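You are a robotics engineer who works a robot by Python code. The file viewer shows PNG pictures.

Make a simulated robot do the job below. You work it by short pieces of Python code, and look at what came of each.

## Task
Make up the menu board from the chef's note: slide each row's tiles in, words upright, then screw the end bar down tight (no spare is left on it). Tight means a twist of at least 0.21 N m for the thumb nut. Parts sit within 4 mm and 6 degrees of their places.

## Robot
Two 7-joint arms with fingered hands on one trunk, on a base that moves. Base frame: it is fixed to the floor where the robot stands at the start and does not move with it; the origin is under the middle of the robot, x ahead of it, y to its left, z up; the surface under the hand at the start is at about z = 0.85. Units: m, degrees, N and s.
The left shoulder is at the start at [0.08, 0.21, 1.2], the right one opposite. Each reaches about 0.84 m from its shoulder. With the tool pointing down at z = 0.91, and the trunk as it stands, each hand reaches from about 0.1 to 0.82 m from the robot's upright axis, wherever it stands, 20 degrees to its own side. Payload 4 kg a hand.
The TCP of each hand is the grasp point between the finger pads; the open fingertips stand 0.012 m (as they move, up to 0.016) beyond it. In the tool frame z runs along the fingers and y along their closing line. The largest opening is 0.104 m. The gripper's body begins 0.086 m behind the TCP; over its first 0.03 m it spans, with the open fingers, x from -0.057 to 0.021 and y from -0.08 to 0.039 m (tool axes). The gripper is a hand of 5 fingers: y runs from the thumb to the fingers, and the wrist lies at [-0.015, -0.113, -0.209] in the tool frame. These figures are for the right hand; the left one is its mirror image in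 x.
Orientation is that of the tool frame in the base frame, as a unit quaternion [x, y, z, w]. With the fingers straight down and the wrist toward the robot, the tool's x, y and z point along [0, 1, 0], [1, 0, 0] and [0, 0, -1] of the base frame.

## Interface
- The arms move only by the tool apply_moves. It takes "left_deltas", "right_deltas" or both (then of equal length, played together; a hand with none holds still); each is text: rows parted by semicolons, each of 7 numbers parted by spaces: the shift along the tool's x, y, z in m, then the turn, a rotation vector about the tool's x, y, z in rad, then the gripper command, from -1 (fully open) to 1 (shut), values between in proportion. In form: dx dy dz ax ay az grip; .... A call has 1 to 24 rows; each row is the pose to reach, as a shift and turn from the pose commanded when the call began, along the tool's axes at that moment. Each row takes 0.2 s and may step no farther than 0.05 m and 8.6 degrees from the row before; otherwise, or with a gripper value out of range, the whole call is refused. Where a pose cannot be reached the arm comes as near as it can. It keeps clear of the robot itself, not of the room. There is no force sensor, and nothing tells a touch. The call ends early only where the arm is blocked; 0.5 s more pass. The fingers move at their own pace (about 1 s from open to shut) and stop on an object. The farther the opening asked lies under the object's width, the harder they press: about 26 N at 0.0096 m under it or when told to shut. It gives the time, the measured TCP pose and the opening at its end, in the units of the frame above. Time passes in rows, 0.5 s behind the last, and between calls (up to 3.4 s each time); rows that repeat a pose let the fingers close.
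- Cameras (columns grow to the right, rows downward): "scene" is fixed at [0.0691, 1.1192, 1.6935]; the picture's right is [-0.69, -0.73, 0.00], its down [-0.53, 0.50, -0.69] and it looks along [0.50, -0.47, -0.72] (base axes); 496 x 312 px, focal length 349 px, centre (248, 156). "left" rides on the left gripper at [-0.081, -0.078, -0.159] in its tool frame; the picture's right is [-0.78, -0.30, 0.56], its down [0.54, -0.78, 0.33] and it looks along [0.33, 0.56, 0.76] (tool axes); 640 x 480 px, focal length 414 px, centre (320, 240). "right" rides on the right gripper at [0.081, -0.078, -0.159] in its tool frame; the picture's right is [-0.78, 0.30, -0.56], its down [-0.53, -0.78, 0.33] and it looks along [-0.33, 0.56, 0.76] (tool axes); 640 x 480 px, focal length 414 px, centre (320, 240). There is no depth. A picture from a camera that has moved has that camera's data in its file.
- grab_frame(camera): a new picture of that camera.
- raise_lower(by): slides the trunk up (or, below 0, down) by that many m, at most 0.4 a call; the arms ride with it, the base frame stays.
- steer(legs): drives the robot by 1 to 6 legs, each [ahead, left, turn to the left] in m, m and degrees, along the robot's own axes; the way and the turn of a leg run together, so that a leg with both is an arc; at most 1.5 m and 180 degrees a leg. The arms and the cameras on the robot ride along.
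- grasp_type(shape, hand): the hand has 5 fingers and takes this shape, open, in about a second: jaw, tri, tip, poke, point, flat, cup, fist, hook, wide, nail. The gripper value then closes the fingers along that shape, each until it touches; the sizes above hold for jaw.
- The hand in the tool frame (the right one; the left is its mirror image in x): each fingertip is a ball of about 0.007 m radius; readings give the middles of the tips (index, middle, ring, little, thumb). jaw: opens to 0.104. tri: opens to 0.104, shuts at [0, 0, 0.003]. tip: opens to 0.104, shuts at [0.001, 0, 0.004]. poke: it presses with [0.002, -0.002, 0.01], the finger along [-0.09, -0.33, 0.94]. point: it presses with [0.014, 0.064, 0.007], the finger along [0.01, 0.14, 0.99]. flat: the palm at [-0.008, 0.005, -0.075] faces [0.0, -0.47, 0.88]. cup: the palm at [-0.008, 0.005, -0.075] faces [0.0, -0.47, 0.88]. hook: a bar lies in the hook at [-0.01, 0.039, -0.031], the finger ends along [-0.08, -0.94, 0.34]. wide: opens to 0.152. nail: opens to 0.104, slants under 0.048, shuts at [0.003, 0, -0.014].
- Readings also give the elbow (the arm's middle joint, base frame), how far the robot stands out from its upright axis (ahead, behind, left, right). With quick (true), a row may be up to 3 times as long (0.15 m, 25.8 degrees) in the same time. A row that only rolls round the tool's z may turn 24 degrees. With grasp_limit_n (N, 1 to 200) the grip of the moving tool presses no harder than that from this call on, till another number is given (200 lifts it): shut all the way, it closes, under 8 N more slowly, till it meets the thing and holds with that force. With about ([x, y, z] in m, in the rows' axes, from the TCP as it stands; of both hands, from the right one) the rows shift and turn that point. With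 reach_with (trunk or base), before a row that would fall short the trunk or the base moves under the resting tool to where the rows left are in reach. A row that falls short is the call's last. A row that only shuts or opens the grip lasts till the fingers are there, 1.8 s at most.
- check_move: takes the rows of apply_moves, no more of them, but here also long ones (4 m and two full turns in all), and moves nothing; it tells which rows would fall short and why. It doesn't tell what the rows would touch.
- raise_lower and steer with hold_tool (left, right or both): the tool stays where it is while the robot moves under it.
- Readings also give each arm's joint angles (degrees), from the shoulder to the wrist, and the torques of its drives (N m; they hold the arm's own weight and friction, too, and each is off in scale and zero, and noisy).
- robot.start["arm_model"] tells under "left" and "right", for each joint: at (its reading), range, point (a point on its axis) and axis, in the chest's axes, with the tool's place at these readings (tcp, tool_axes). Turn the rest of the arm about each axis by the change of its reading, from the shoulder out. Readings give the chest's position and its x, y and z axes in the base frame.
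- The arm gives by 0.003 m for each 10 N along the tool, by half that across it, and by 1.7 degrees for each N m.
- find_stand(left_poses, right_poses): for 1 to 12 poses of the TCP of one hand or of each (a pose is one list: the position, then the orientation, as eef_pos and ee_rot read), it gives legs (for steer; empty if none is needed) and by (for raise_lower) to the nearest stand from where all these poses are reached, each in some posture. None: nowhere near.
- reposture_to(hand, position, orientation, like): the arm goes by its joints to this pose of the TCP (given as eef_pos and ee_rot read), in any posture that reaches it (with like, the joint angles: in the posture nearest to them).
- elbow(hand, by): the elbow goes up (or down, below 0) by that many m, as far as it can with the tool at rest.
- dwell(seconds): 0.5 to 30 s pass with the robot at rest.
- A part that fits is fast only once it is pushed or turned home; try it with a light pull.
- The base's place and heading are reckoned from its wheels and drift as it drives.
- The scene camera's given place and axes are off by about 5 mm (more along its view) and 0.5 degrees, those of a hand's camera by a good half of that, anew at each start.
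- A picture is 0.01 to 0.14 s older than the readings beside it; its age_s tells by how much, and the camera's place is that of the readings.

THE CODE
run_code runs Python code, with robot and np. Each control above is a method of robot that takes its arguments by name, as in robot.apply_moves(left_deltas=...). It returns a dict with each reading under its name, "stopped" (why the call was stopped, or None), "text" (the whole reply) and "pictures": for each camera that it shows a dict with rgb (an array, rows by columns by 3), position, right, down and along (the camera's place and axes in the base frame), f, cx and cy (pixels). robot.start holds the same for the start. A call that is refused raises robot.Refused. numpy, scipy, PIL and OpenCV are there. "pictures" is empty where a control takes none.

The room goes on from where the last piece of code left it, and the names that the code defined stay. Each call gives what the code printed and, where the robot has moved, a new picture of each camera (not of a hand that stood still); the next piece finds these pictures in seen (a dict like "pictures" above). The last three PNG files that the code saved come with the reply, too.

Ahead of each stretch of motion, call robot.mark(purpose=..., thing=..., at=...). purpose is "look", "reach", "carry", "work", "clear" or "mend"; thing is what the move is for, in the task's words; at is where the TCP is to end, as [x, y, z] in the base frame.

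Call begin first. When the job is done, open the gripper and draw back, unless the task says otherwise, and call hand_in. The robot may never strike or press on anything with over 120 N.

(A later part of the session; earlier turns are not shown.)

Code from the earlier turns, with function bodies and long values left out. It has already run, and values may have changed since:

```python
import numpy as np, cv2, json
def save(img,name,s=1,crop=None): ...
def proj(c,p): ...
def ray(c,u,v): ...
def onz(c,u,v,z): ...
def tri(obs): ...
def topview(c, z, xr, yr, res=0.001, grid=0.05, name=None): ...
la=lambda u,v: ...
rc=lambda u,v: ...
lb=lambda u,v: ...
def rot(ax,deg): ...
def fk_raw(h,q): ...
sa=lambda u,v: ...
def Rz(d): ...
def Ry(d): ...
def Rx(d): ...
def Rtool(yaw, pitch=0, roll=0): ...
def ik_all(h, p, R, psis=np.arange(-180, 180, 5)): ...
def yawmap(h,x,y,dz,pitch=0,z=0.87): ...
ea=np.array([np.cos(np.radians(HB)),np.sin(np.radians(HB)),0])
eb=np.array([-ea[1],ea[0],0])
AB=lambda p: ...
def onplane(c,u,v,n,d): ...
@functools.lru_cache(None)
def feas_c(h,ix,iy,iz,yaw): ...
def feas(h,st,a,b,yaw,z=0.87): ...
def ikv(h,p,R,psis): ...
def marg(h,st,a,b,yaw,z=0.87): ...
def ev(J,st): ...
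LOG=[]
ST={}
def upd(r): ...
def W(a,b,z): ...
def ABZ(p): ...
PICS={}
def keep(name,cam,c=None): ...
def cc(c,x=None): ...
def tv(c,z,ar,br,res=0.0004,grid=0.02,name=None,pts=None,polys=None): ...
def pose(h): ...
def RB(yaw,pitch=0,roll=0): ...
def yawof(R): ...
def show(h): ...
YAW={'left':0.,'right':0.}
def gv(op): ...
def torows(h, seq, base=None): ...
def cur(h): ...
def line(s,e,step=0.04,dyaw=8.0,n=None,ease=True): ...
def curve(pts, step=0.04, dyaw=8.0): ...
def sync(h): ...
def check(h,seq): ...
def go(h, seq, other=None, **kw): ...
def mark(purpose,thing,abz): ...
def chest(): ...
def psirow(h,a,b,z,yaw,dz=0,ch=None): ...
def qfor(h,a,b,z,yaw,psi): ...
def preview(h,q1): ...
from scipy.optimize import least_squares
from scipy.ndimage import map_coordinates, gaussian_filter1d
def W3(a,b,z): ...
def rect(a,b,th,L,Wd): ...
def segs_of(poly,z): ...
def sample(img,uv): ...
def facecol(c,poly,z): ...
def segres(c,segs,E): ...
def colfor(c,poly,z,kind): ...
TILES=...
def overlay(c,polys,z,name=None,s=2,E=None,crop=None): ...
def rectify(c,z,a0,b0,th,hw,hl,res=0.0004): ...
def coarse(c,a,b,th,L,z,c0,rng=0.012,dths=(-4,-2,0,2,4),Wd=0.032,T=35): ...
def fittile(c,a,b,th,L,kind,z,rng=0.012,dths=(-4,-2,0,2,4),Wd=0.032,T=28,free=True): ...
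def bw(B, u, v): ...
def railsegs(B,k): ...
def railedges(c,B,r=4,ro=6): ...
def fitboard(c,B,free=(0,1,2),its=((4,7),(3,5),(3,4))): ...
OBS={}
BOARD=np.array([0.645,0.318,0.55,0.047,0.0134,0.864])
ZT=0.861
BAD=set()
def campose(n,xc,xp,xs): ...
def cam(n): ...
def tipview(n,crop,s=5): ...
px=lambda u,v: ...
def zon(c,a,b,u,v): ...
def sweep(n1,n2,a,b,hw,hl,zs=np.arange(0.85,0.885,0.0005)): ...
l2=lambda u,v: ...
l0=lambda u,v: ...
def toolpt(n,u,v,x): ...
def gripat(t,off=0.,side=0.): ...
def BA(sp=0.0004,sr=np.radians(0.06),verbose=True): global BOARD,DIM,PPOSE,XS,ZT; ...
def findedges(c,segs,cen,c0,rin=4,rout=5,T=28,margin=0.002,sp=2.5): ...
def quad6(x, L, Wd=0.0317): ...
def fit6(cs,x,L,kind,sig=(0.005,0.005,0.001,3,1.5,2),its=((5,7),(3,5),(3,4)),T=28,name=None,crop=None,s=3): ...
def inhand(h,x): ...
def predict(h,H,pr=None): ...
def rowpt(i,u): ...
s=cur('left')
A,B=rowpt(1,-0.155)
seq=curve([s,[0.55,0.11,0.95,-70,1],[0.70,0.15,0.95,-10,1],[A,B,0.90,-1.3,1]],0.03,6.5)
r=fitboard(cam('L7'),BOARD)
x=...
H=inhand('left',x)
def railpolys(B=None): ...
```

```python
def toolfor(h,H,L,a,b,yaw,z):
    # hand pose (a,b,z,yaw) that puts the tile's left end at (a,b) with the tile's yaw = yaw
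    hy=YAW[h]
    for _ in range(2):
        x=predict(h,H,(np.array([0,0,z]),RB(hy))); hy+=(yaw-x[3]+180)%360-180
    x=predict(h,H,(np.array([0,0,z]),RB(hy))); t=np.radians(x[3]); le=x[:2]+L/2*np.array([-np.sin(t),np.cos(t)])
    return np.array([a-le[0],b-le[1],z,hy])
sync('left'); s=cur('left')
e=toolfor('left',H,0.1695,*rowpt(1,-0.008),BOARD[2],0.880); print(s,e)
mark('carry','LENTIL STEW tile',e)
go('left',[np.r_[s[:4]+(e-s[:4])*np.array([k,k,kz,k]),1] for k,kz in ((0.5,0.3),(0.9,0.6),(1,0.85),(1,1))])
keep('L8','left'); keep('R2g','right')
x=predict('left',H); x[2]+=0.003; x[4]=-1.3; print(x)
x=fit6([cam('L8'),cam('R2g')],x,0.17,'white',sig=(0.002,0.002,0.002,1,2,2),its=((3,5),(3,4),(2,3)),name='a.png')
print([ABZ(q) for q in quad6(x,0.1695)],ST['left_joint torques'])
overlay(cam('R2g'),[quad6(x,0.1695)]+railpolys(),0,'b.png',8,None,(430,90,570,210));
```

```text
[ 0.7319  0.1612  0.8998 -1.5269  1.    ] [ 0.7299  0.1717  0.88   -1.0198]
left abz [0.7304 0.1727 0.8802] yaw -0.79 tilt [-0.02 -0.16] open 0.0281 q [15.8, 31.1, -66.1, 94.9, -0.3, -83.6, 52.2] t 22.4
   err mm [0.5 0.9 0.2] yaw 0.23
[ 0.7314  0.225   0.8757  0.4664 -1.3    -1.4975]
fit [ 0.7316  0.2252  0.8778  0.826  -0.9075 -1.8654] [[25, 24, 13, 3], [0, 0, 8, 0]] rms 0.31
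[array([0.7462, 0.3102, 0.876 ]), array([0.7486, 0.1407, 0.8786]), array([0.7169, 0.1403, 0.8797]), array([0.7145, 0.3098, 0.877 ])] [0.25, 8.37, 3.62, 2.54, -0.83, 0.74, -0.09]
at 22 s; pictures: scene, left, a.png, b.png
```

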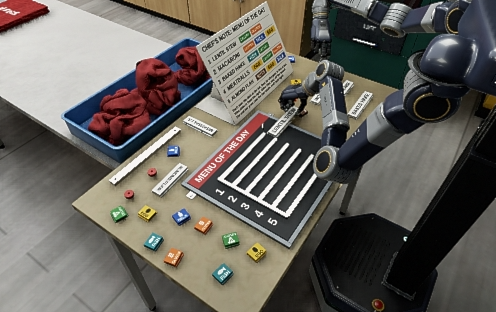

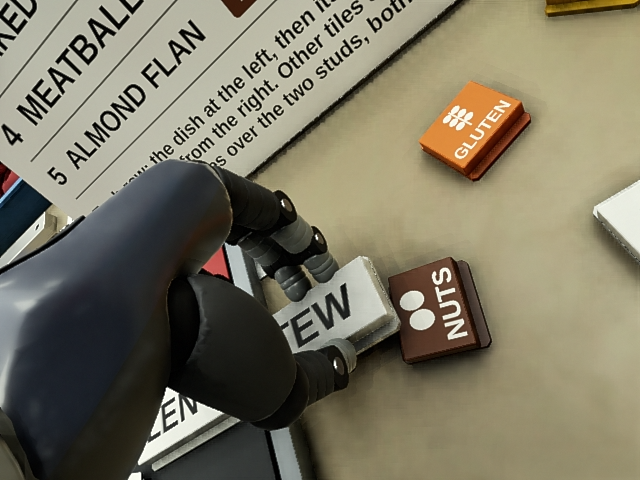

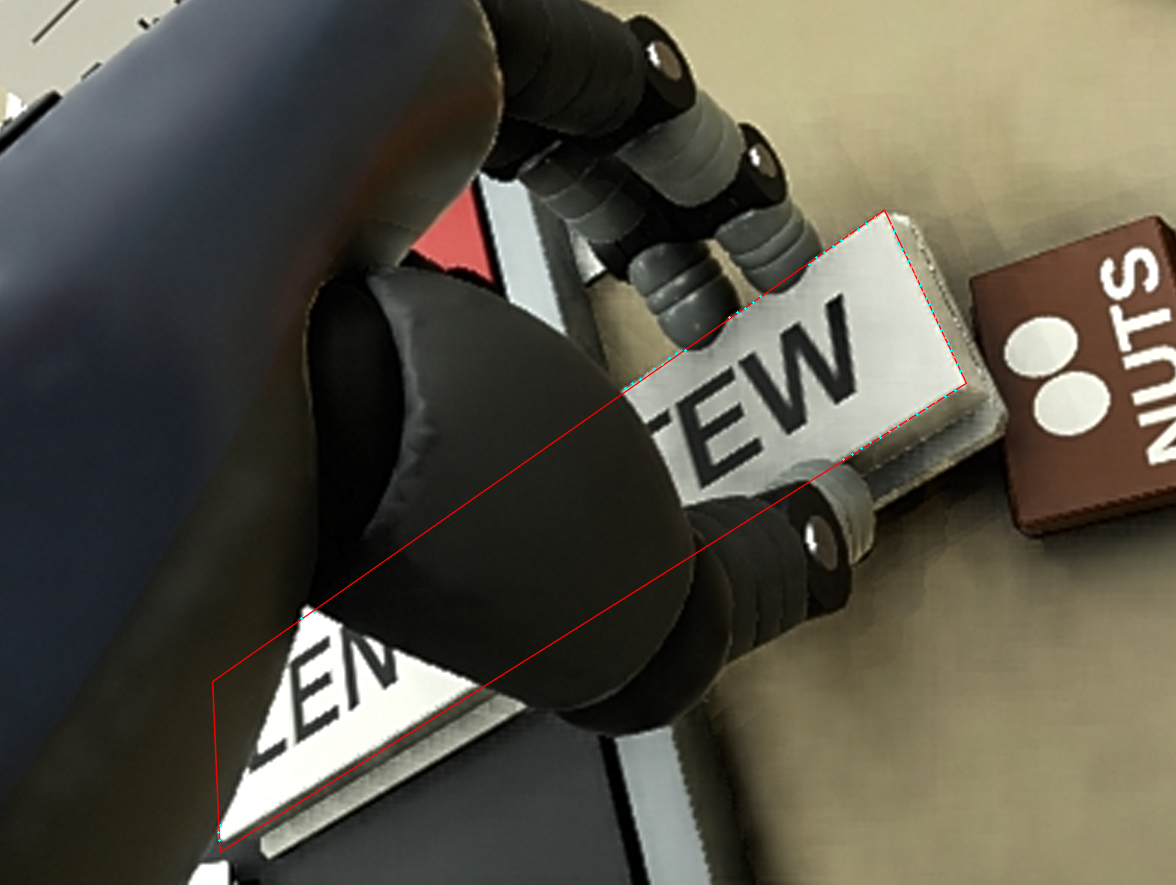

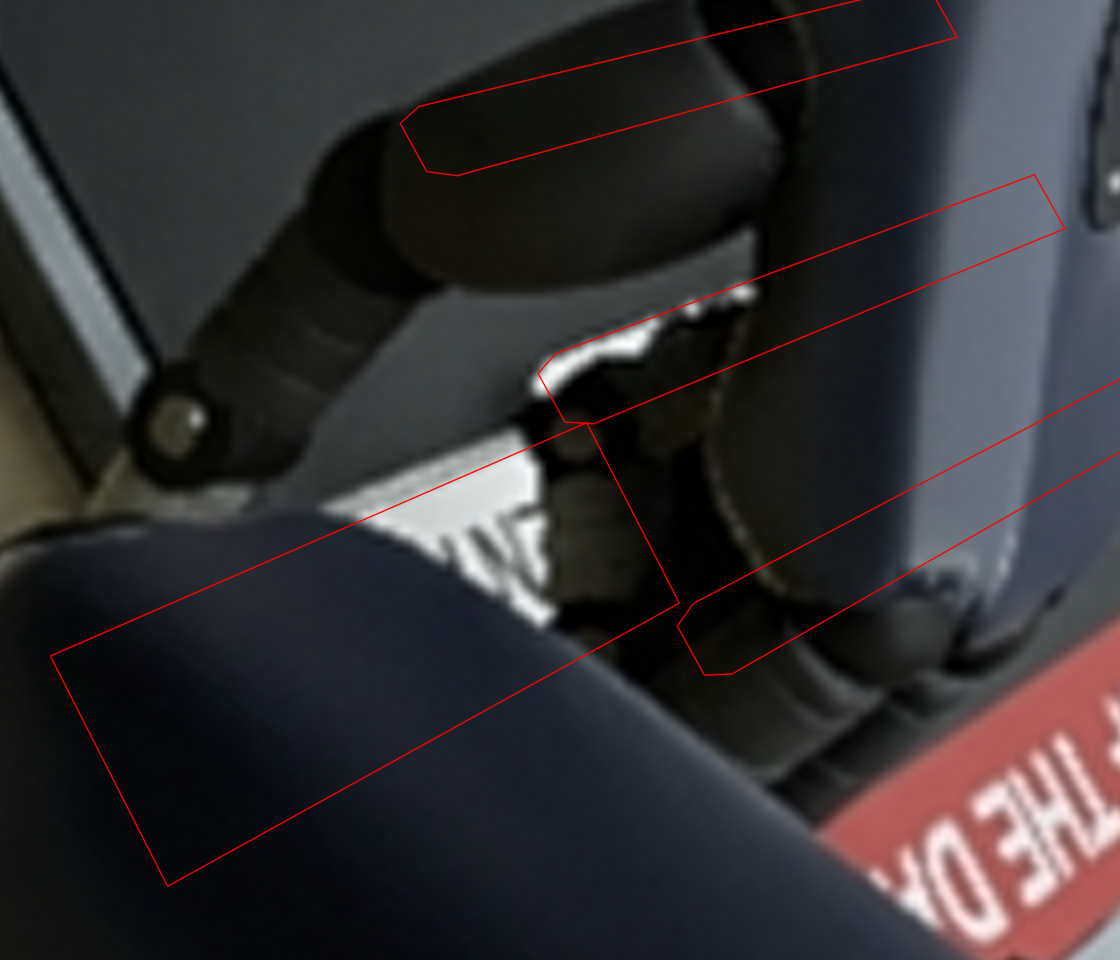

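```python
x=fit6([cam('L8')],x,0.17,'white',sig=(0.002,0.002,0.002,1,2,2),its=((8,4),(4,4),(2,3)))
print([ABZ(q) for q in quad6(x,0.1695)])
overlay(cam('L8'),[quad6(x,0.1695)]+railpolys(),0,'a.png',8,None,(110,380,250,480))
c=cam('L8')
for z in (0.8735,0.875,0.8765): print(z,ABZ(onz(c,139.5,463,z)))
for t in ('NUTS','GLU_R'):
    for n in ('L7','L8'):
        r=fittile(cam(n),*TILES[t],ZT); print(n,t,np.round(TILES[t][:3],4),r[0],r[2],r[3])
```

```text
fit [ 0.7328  0.2258  0.8767  0.4726 -0.4231 -1.0066] [[24, 24, 53, 1]] rms 0.15
[array([0.748 , 0.3107, 0.8758]), array([0.7494, 0.1412, 0.8771]), array([0.7177, 0.141 , 0.8776]), array([0.7163, 0.3104, 0.8764])]
0.8735 [0.7186 0.3132 0.8735]
0.875 [0.718  0.3112 0.875 ]
0.8765 [0.7174 0.3091 0.8765]
L7 NUTS [ 0.7134  0.1293 75.7926] [ 0.7159  0.1274 76.2478  0.0391  0.0311] [ 9 22 33 25] 0.1832630100335329
L8 NUTS [ 0.7134  0.1293 75.7926] [ 0.716   0.1244 75.667   0.0392  0.0372] [16 26 32 29] 0.2244833564363455
L7 GLU_R [ 0.7845  0.0689 17.9399] [ 0.7871  0.0667 17.7805  0.0395  0.0316] [29 20 32 18] 0.25348544368131565
L8 GLU_R [ 0.7845  0.0689 17.9399] [ 0.788   0.0669 17.7973  0.0397  0.0316] [32 22 35 21] 0.28279657395974556
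at 22 s; pictures: a.png
```

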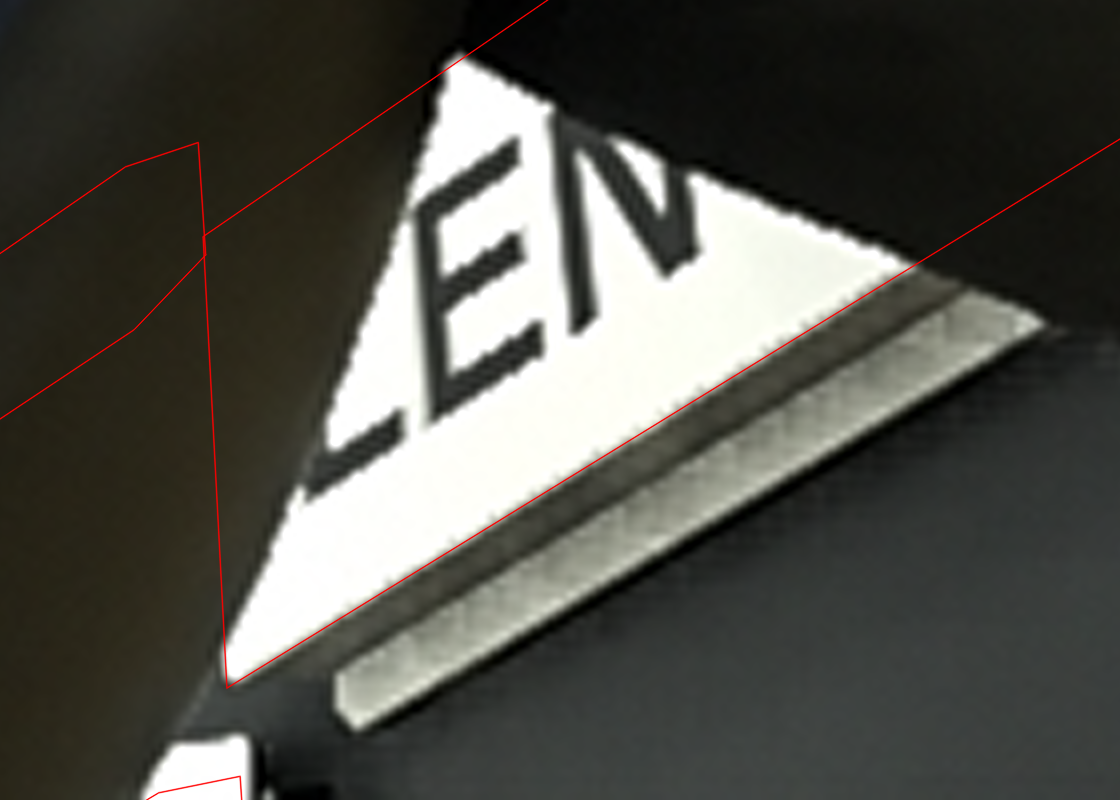

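```python
c=cam('L8')
print('rail end corner',ABZ(onz(c,141,471.9,BOARD[5])),'taper start',ABZ(onz(c,131.5,473.1,BOARD[5])),'model',bw(BOARD,np.array([0,0.009]),1.5*BOARD[3]+np.array([0.0045,0.0065])))
for z in (0.8735,0.875,0.8765): print(z,ABZ(onz(c,138.3,465.8,z)))
print(ST['robot x, y, heading'],ST['chest position'],ST['chest axes'])
for ch,r in LOG: print(r['time'],r['robot x, y, heading'],r['chest position'],r['chest axes'][2])
for n,ts in {'L4':['HAKE'],'L5':['HAKE'],'L6':['HAKE'],'R2d':['HAKE'],'L7':['NUTS','GLU_R','EGG_R','MAC'],'L8':['NUTS','GLU_R','EGG_R','MAC']}.items():
    for t in ts:
        r=fittile(cam(n),*TILES[t],ZT)
        if r is None: continue
        print(n,t,np.round(TILES[t][:3],4),r[0],r[2],round(r[3],2))
        if t=='HAKE': TILES['HAKE2']=list(TILES['HAKE']); OBS[n,'HAKE2']=r[1]
        else: OBS[n,t]=r[1]
OBS.pop(('L4','HAKE2')); BAD.add(('L8','NUTS',2)); BA()
```

```text
rail end corner [0.7146 0.3156 0.8711] taper start [0.7168 0.324  0.8711] model [[0.7123 0.3167]
 [0.7143 0.3257]]
0.8735 [0.7176 0.3144 0.8735]
0.875 [0.717  0.3123 0.875 ]
0.8765 [0.7164 0.3103 0.8765]
[0.2054, 0.2091, 12.5] [0.2081, 0.2082, 1.25] [[0.976, 0.2176, -0.0029], [-0.2176, 0.976, 0.0008], [0.003, -0.0001, 1.0]]
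10.2 [0.2054, 0.2091, 12.5] [0.2076, 0.2107, 1.249] [0.0023, 0.0005, 1.0]
13.1 [0.2054, 0.2091, 12.5] [0.2094, 0.2095, 1.2494] [0.0028, 0.0, 1.0]
14.6 [0.2054, 0.2091, 12.5] [0.208, 0.2102, 1.2504] [0.0023, 0.0001, 1.0]
15.8 [0.2054, 0.209, 12.5] [0.2084, 0.2099, 1.2503] [0.0027, -0.0001, 1.0]
17.8 [0.2054, 0.2091, 12.5] [0.2085, 0.2099, 1.2503] [0.0028, -0.0001, 1.0]
21.3 [0.2054, 0.2091, 12.5] [0.2082, 0.2082, 1.25] [0.0031, -0.0001, 1.0]
22.4 [0.2054, 0.2091, 12.5] [0.2081, 0.2082, 1.25] [0.003, -0.0001, 1.0]
L4 HAKE [ 0.5473 -0.0357  0.35  ] [ 0.5471 -0.0354  0.3672  0.1693  0.0315] [46 15 55  8] 0.14
L5 HAKE [ 0.5473 -0.0357  0.35  ] [ 0.5465 -0.0359  0.4276  0.1695  0.0315] [43 15 56  5] 0.12
L6 HAKE [ 0.5473 -0.0357  0.35  ] [ 0.5465 -0.0356  0.379   0.1693  0.0317] [33 14 64  2] 0.12
R2d HAKE [ 0.5473 -0.0357  0.35  ] [ 0.5475 -0.0359  0.3596  0.1692  0.0318] [79 19 81 13] 0.12
L7 NUTS [ 0.7134  0.1293 75.7926] [ 0.7159  0.1274 76.2478  0.0391  0.0311] [ 9 22 33 25] 0.18
L7 GLU_R [ 0.7845  0.0689 17.9399] [ 0.7871  0.0667 17.7805  0.0395  0.0316] [29 20 32 18] 0.25
L7 EGG_R [  0.817   -0.0204 -49.4299] [  0.8199  -0.0229 -49.1206   0.0397   0.032 ] [ 0  9 35 14] 0.17
L7 MAC [  0.6985  -0.0109 180.26  ] [  0.7007  -0.0136 180.3671   0.13     0.0317] [ 1 33 11  0] 0.11
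L8 NUTS [ 0.7134  0.1293 75.7926] [ 0.716   0.1244 75.667   0.0392  0.0372] [16 26 32 29] 0.22
L8 GLU_R [ 0.7845  0.0689 17.9399] [ 0.788   0.0669 17.7973  0.0397  0.0316] [32 22 35 21] 0.28
left mm [1.4 0.9 0.3] deg [0.31 0.25 0.22] sd [0.4 0.3 0.4] [0.05 0.05 0.05]
right mm [-0.   2.5  5.6] deg [-0.16 -0.17  0.31] sd [0.5 0.5 0.4] [0.07 0.06 0.05]
board [0.6396 0.317  0.2527 0.0459 0.0129 0.8715] [0.0004 0.0003 0.0509 0.0001 0.0001 0.0006] 
Z [ 0.8616 -0.0006  0.0316] [0.0003 0.0001 0.    ]
{0: array([-0.0008,  0.0051,  0.0082])}
L0 [-0.  -0.1  0.1] [-0.05 -0.02 -0.  ]
L1 [ 0.9  0.1 -0.4] [-0.   -0.05 -0.03]
L2 [ 0.1 -0.6  0.7] [-0.07 -0.03  0.02]
L3 [-0.3 -0.7  0.1] [ 0.04 -0.02  0.02]
L5 [-0.  -0.  -0.1] [ 0.02  0.   -0.  ]
L6 [-0.  -0.1 -0. ] [0. 0. 0.]
L7 [-0.6  0.6 -0.3] [0.05 0.04 0.  ]
L8 [-1.4  0.3 -0.2] [ 0.03  0.03 -0.04]
R0 [ 0.   0.1 -0.4] [ 0.04  0.03 -0.01]
R1 [ 0.6  0.4 -0. ] [ 0.02 -0.04  0.05]
R2 [ 0.8 -0.2  0.3] [-0.02 -0.02 -0.03]
R2d [ 0.   0.1 -0. ] [ 0.01 -0.01 -0.01]
{'BEANS': [0.6395, -0.0639, 0.256], 'CEL_F': [0.92, 0.8222, 71.3341], 'CEL_N': [0.6131, 0.7085, 142.9181], 'CEL_R': [0.767, -0.1067, 127.4689], 'EGG_F': [0.8558, 0.7749, -87.6311], 'EGG_R': [0.8184, -0.0206, -49.1991], 'FLAN': [0.888, 0.6468, 183.1238], 'GLU_1': [0.7005, 0.7148, 3.893], 'GLU_R': [0.7859, 0.0689, 17.7641], 'HAKE': [0.5476, -0.0307, 0.2201], 'HAKE2': [0.5478, -0.0353, 0.392], 'LENTIL': [0.5835, 0.0936, -88.6559], 'MAC': [0.6995, -0.0111, 180.2893], 'MEAT': [0.9712, 0.4051, 90.3254], 'MILK_F': [0.9634, 0.5519, 40.4264], 'MILK_N': [0.7698, 0.7287, -16.2216], 'NUTS': [0.7147, 0.1293, 75.9565]}
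  big L7 NUTS 2 -1.23 33
at 22 s; pictures: none, as the robot has not moved
```

```python
def along(s,du,dz=0,g=None,dv=0,dyaw=0):
    t=np.radians(BOARD[2]); return np.array([s[0]-du*np.sin(t)+dv*np.cos(t),s[1]+du*np.cos(t)+dv*np.sin(t),s[2]+dz,s[3]+dyaw,s[4] if g is None else g])
s=cur('left'); mark('work','LENTIL STEW tile',along(s,0.035))
go('left',[along(s,du,dz) for du,dz in ((0.003,-0.0003),(0.007,-0.0007),(0.012,-0.0012),(0.018,-0.0016),(0.026,-0.0018),(0.035,-0.0018))])
print(ST['left_joint torques']); keep('L9','left'); save(PICS['L9']['rgb'],'a.png',3,(100,220,440,480))
```

```text
left abz [0.7309 0.2077 0.8786] yaw -0.79 tilt [-0.02 -0.16] open 0.0281 q [24.9, 28.0, -68.2, 98.4, 0.0, -81.8, 46.3] t 24.2
   err mm [1.1 1.  0.4] yaw 0.23
[-0.08, 8.18, 3.56, 2.7, -0.64, 0.68, -0.06]
at 24 s; pictures: scene, left, a.png
```

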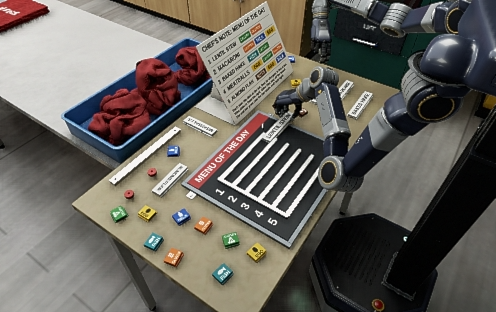

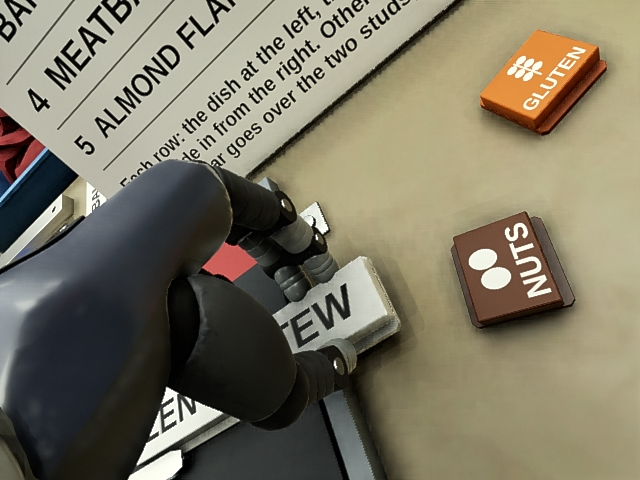

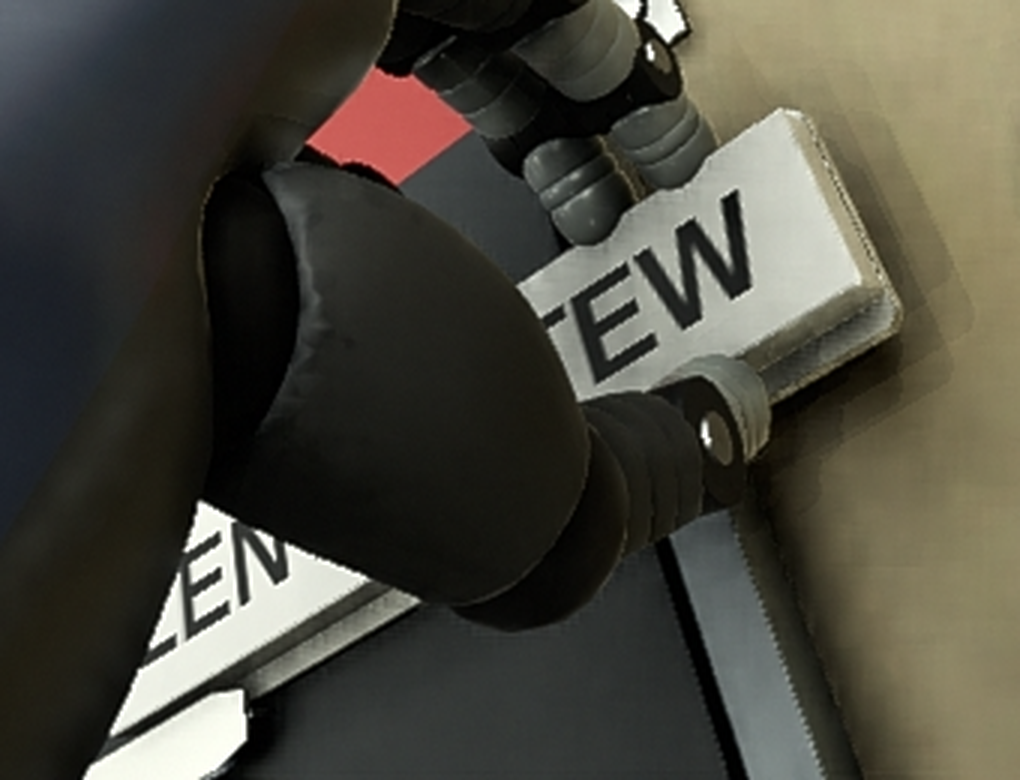

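```python
s=cur('left'); du=0.279-0.2077; mark('work','LENTIL STEW tile',along(s,du))
go('left',line(s,along(s,du),0.012))
print(ST['left_joint torques']); keep('L10','left'); save(PICS['L10']['rgb'],'a.png',3,(100,220,440,480))
r=fitboard(cam('L10'),BOARD+[0.002,-0.001,0,0,0,0],(0,1)); print(r[0],r[2],r[3])
r=fittile(cam('R2g'),*TILES['CEL_R'],ZT); print(r[0],r[2],r[3]); show('right')
```

```text
left abz [0.7297 0.2788 0.8777] yaw -1.04 tilt [ 0.23 -0.11] open 0.0281 q [43.4, 21.6, -71.2, 103.9, 2.0, -77.8, 31.7] t 26.1
   err mm [ 0.2  0.8 -0.5] yaw -0.02
[0.85, 5.17, 2.52, 2.83, -0.49, 0.09, -0.15]
[0.6403 0.316  0.2527 0.0459 0.0129 0.8715] [35 26  0] 0.3292035402656946
[  0.7672  -0.1056 127.4957   0.0389   0.0321] [21 19 24 20] 0.18393483980667602
right abz [ 0.7661 -0.1137  0.9515] yaw 126.01 tilt [-0.16  0.2 ] open 0.0562 q [33.0, 66.6, -52.0, 42.7, 79.1, -115.2, -117.7] t 26.1
at 26 s; pictures: scene, left, a.png
```

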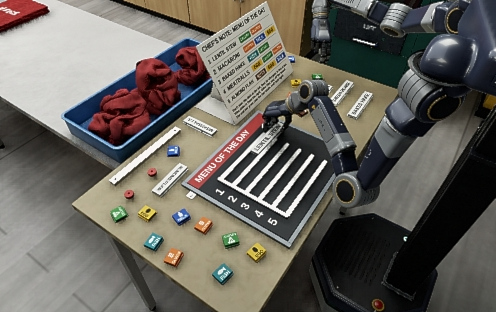

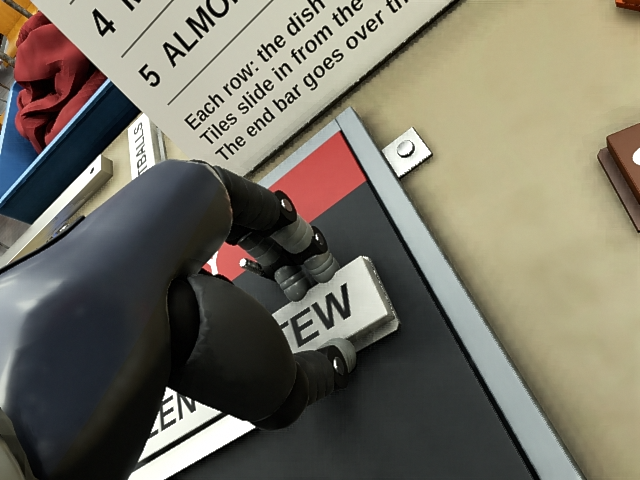

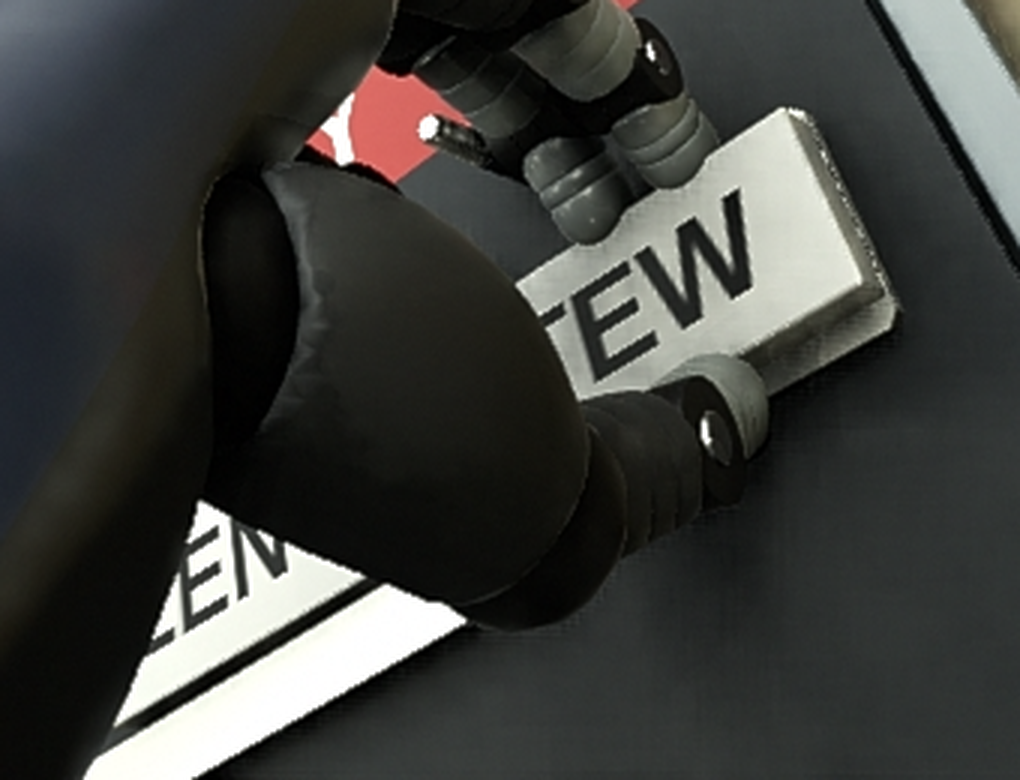

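```python
ZG=0.8643; ZH=0.893; ZB=0.878
def release(s,up=0.03,op=0.042):
    g=gv(op); return [np.r_[s[:4],g],np.r_[s[:2],s[2]+0.008,s[3],g],np.r_[s[:2],s[2]+up*0.75,s[3],g]]
def hoverpose(t,off=-0.004,flip=0,ref=0,z=ZH,op=0.047):
    a,b,th=TILES[t][:3]; th=th+flip; th+=360*round((ref-th)/360)
    a,b,_=gripat(t,off,-0.001 if not flip else 0.001); return np.array([a,b,z,th,gv(op)])
def travel(s,e,h=0.035,step=0.04,dyaw=8.0):
    zt=max(s[2],e[2])+h
    return curve([s,np.r_[s[:2]+(e[:2]-s[:2])*0.03,zt,s[3]+(e[3]-s[3])*0.05,e[4]],np.r_[e[:2]+(s[:2]-e[:2])*0.08,zt,e[3],e[4]],e],step,dyaw)
TILES['CEL_R'][:3]=[0.7672,-0.1060,127.5]
s=cur('left'); sL=release(s); eL=hoverpose('GLU_1'); sL+=travel(sL[-1],eL,0.04)
sync('right'); eR=hoverpose('CEL_R',ref=126); sR=line(cur('right'),eR,0.012)
sR=[cur('right')]*(len(sL)-len(sR))+sR
print(len(sL)); check('left',sL)
mark('reach','CELERY tile (right hand), GLUTEN tile (left hand)',eR)
go('right',sR,other=sL); keep('R3','right'); keep('L11','left')
for n,t in (('R3','CEL_R'),('L11','GLU_1')):
    r=fittile(cam(n),*TILES[t],ZT,rng=0.005); print(t,np.round(TILES[t][:3],4),r[0],r[2],r[3])
```

```text
16
every row is in reach
left fingertips at the last pose, as now bent (base frame): [[0.553, 0.843, 0.889], [0.548, 0.859, 0.889], [0.517, 0.867, 0.957], [0.513, 0.878, 0.962], [0.511, 0.839, 0.89]]
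right abz [ 0.7715 -0.1037  0.8913] yaw 127.40 tilt [ 0.14 -0.09] open 0.0474 q [29.4, 64.2, -55.4, 34.6, 77.6, -108.5, -124.8] t 30.4
   err mm [ 0.5  0.7 -1.7] yaw -0.10
left abz [0.6988 0.7094 0.8927] yaw 3.86 tilt [ 0.07 -0.09] open 0.0462 q [81.6, 42.5, -48.7, 73.7, 50.2, -70.6, -31.5] t 30.4
CEL_R [  0.7672  -0.106  127.5   ] [  0.7677  -0.1055 127.4464   0.0389   0.0316] [26 22 26 24] 0.2292426060375442
GLU_1 [0.7005 0.7148 3.893 ] [0.6996 0.714  3.7371 0.0396 0.0311] [27 23 19 21] 0.19637512622058653
at 30 s; pictures: scene, right, left
```

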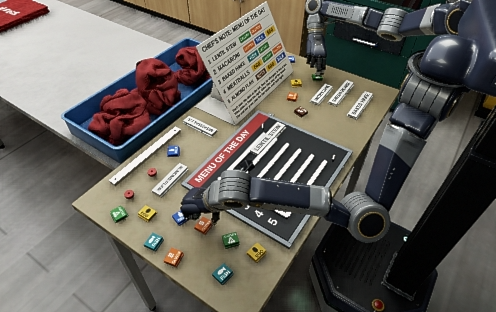

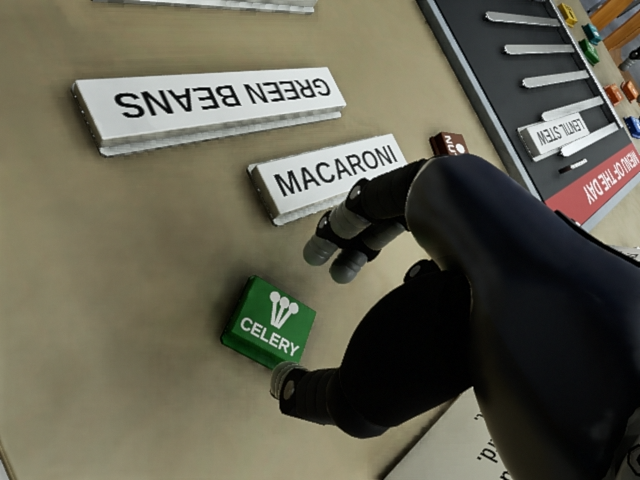

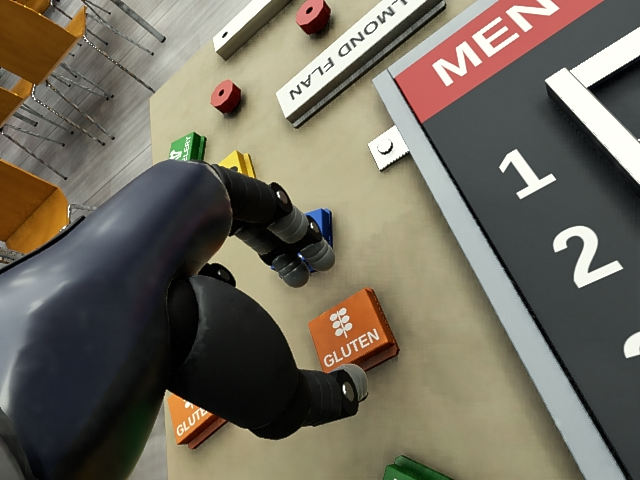

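```python
NP=[20]
def snap(h):
    NP[0]+=1; n=h[0].upper()+str(NP[0]); keep(n,h); return n
def look(h,t,n=None,rng=0.005):
    n=n or snap(h); r=fittile(cam(n),*TILES[t],ZT,rng=rng); x=r[0]; print(n,t,np.round(TILES[t][:3],4),'->',x,r[2],round(r[3],2)); TILES[t][:3]=list(x[:3]); return n
def grasp_rows(h,t,off=-0.004,flip=0,op=None):
    s=cur(h); e=hoverpose(t,off,flip,s[3],ZG); g=s[4] if op is None else gv(op)
    seq=[np.r_[e[:2],ZG+dz,e[3],g] for dz in (0.017,0.007,0.002,0)]+[np.r_[e[:4],1.]]
    return seq
def carry_rows(s,e,h=0.03,step=0.035,dyaw=8.0):
    a=[np.r_[s[:2],s[2]+0.005,s[3:]],np.r_[s[:2],s[2]+0.016,s[3:]]]
    return a+travel(a[-1],np.r_[e[:4],s[4]],h,step,dyaw)
def nominalH(off,flip=0):
    # tile top centre in the tool frame, from the usual pinch
    sg=-1 if flip else 1
    return np.array([-off*sg,0.0015,ZG-ZT]),RB(0).T@np.stack([ea,eb,[0,0,1]],1)@Rz(flip)
TILES['CEL_R'][:3]=[0.7677,-0.1055,127.45]; TILES['GLU_1'][:3]=[0.6996,0.7140,3.75]
sync('right'); sync('left')
seq=grasp_rows('right','CEL_R'); mark('reach','CELERY tile',seq[-1]); go('right',seq); print(ST['right_fingertips'])
H=nominalH(-0.004); YAW0=YAW['right']; YAW['right']=0; e=toolfor('right',H,0.0395,*rowpt(1,0.243-0.3168),BOARD[2],0.883); YAW['right']=YAW0; print(e)
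seq=carry_rows(cur('right'),e); print(len(seq)); check('right',seq)
n=snap('right'); x=predict('right',H); print(x); x=fit6([cam(n)],x,0.04,'green',sig=(0.003,0.003,0.0006,3,1,2),its=((3,6),(3,4),(2,3)),name='a.png',s=5)
```

```text
right abz [ 0.7724 -0.1037  0.8648] yaw 127.40 tilt [ 0.14 -0.09] open 0.0274 q [27.8, 62.8, -55.7, 30.6, 76.4, -105.6, -128.0] t 32.8
   err mm [0.9 0.2 0.5] yaw -0.05
[[0.009, 0.019, 0.0041], [-0.0093, 0.0206, 0.0043], [-0.0245, -0.007, -0.0582], [-0.0361, -0.0078, -0.0636], [0.0002, -0.0217, 0.0029]]
[0.7303 0.2199 0.883  0.2527]
20
every row is in reach
right fingertips at the last pose, as now bent (base frame): [[0.682, 0.384, 0.88], [0.688, 0.367, 0.88], [0.664, 0.346, 0.942], [0.665, 0.335, 0.948], [0.644, 0.367, 0.881]]
[  0.7683  -0.1049   0.8621 127.3985  -0.0557  -0.1522]
fit [  0.7677  -0.1068   0.8617 130.8779   1.4446   0.4265] [[0, 14, 17, 24]] rms 0.30
at 33 s; pictures: scene, right, a.png
```

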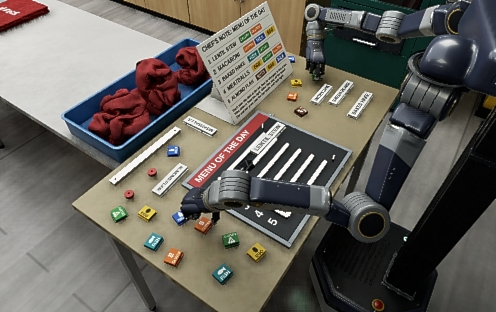

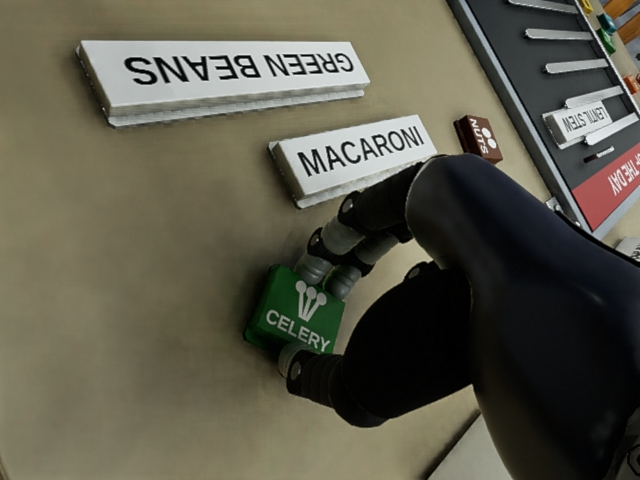

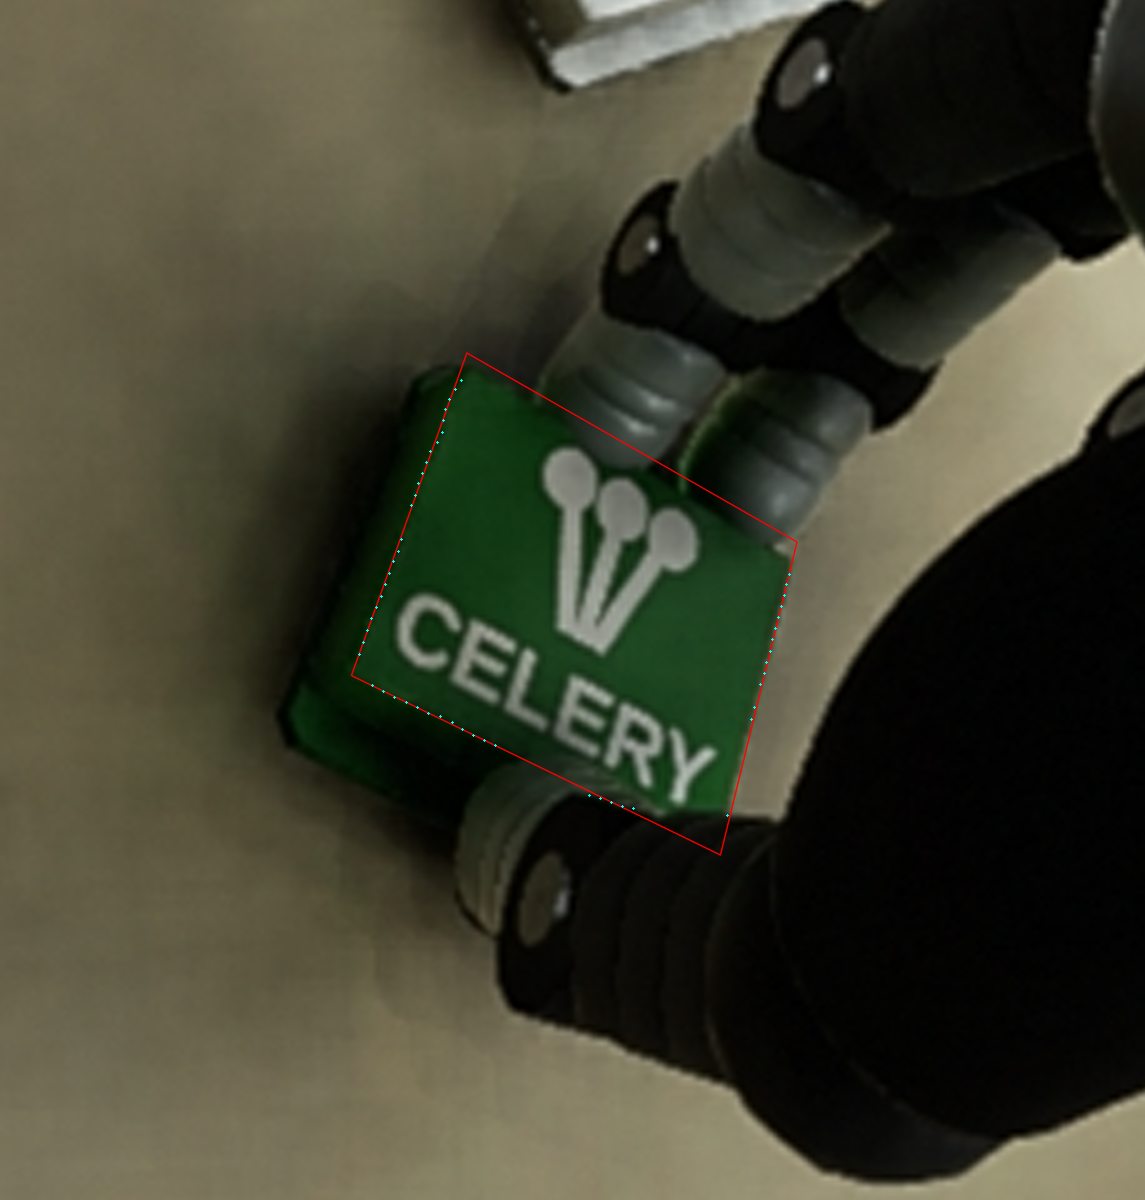

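```python
HOLD=[[(357,352),(351,339),(337,335),(322,346),(293,351),(287,335),(265,303),(235,280),(200,268),(170,280),(0,280),(0,480),(132,480),(166,389),(240,418),(265,430),(300,415),(310,398),(346,391),(354,372)],
      [(0,262),(160,160),(215,160),(270,180),(300,205),(330,240),(338,268),(322,285),(312,282),(310,297),(295,304),(275,282),(235,245),(200,270),(0,290)]]
HOVER=[[(369,385),(362,367),(345,361),(330,371),(298,369),(290,340),(262,308),(236,285),(236,265),(200,262),(168,290),(0,280),(0,480),(132,480),(166,389),(240,425),(275,441),(305,426),(356,416),(361,400)],
      [(0,262),(160,160),(215,160),(272,178),(298,200),(325,228),(337,258),(322,273),(311,268),(308,283),(293,290),(272,270),(235,240),(200,270),(0,290)]]
def handmask(c,dil=4):
    held=abs(c['tips'][4][1])<0.026; m=np.zeros((480,640),np.uint8)
    for pl in (HOLD if held else HOVER):
        q=np.array(pl,float)
        if c['cam']=='right': q=np.c_[639-q[:,0],q[:,1]-2]
        cv2.fillPoly(m,[q.astype(np.int32)],1)
    return cv2.dilate(m,np.ones((2*dil+1,2*dil+1),np.uint8))
def facepts(x,L,res):
    v=np.arange(0.0148,-0.01481,-res); u=np.arange(L/2-0.0012,-L/2+0.0011,-res); V,U=np.meshgrid(v,u,indexing='ij')
    q=np.stack([V,U,0*V],-1)@(Rz(x[3])@Rx(x[4])@Ry(-x[5])).T+x[:3]; return W3(q[...,0],q[...,1],q[...,2])
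def faceimg(c,x,L,res=0.0003):
    if 'lg' not in c:
        c['lg']=np.log(c['rgb'].astype(np.float32).mean(2)+20); c['hm']=handmask(c).astype(np.float32) if c.get('tips') is not None else np.zeros((480,640),np.float32)
    uv=(proj(c,facepts(x,L,res))-0.5).astype(np.float32)
    g=map_coordinates(c['lg'],[uv[...,1],uv[...,0]],order=1,mode='nearest').astype(np.float32)
    return g,cv2.remap(c['hm'],uv[...,0],uv[...,1],cv2.INTER_LINEAR,borderValue=1)<0.01
def dog(g,m,s):
    m=m.astype(np.float32); B=lambda z,s:cv2.GaussianBlur(z,(0,0),s,borderType=cv2.BORDER_CONSTANT)
    d=B(g*m,s)/(B(m,s)+1e-6)-B(g*m,s*2+5)/(B(m,s*2+5)+1e-6); d*=m
    return d/np.sqrt((d**2).sum()/max(m.sum(),1))
TPL={}
def maketpl(t,n):
    a,b,th,L,_=TILES[t]; TPL[t]=faceimg(cam(n),np.array([a,b,ZT,th,0,0]),L)
def match(c,t,x,sig=(0.003,0.003,0.0006,4,0.8,1.5),name=None,scales=(5,2.5,1.3)):
    L=TILES[t][3]; T,mT=TPL[t]; x=np.array(x,float); x0=x.copy(); sc=np.array([1e-3]*3+[1]*3)
    for s in scales:
        m=mT&faceimg(c,x,L)[1]; Td=dog(T,m,s); w=12/np.sqrt(m.sum())
        def f(d):
            xx=x+d*sc; r=(dog(faceimg(c,xx,L)[0],m,s)-Td)[m]; return np.r_[np.sign(r)*np.sqrt(np.log1p(r**2))*w,(xx-x0)/sig*0.5]
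        def jac(d):
            f0=f(d); return np.stack([(f(d+0.03*e)-f0)/0.03 for e in np.eye(6)],1)
        x=x+least_squares(f,np.zeros(6),jac=jac,max_nfev=12).x*sc
    g,m2=faceimg(c,x,L); m=m2&mT; print('match',t,x.round(4),'ncc %.3f'%(dog(g,m,1.3)*dog(T,m,1.3))[m].mean(),'seen %.2f'%m.mean())
    if name:
        Q=quad6(x,L-0.0005); u=proj(c,Q); crop=[int(max(u[:,0].min()-110,0)),int(max(u[:,1].min()-90,0)),int(min(u[:,0].max()+110,640)),int(min(u[:,1].max()+110,480))]
        overlay(c,[Q]+railpolys(),0,name,3,None,crop)
    return x
maketpl('CEL_R','R3'); maketpl('GLU_1','L11')
x=match(cam(n),'CEL_R',predict('right',H),name='a.png'); H=inhand('right',x); print(H[0])
def landing(h,H,L,row,u,z,hy=0):
    y0=YAW[h]; YAW[h]=hy; e=toolfor(h,H,L-0.0005,*rowpt(row,u),BOARD[2],z); YAW[h]=y0; return e
e=landing('right',H,0.04,1,0.243-0.3168,0.883); print(e)
mark('carry','CELERY tile',e); go('right',carry_rows(cur('right'),e))
n=snap('right'); c=cam(n); x=predict('right',H); print(x); x=match(c,'CEL_R',x,name='b.png'); H=inhand('right',x); print(H[0])
r=fitboard(c,BOARD,(0,1)); print(r[0],r[2],r[3])
```

```text
match CEL_R [  0.7682  -0.1074   0.8617 128.7675   0.2657  -1.772 ] ncc 0.990 seen 0.79
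[ 0.0055 -0.0004  0.0031]
[ 0.7321  0.2184  0.883  -1.1172]
right abz [0.7305 0.219  0.8841] yaw -1.28 tilt [-0.02 -0.16] open 0.0222 q [-5.2, 35.0, -53.9, 84.9, -4.0, -86.9, 59.4] t 37.3
   err mm [-1.6  0.6  1.1] yaw -0.16
[ 0.7301  0.2245  0.881   0.0925  0.1568 -1.638 ]
match CEL_R [ 0.7278  0.222   0.8808  2.0521  0.7245 -1.8598] ncc 0.987 seen 0.78
[ 0.003  -0.0027  0.0033]
[0.637  0.3171 0.2527 0.0459 0.0129 0.8715] [18  0 15] 0.0964629827449398
at 37 s; pictures: scene, right, a.png, b.png
```

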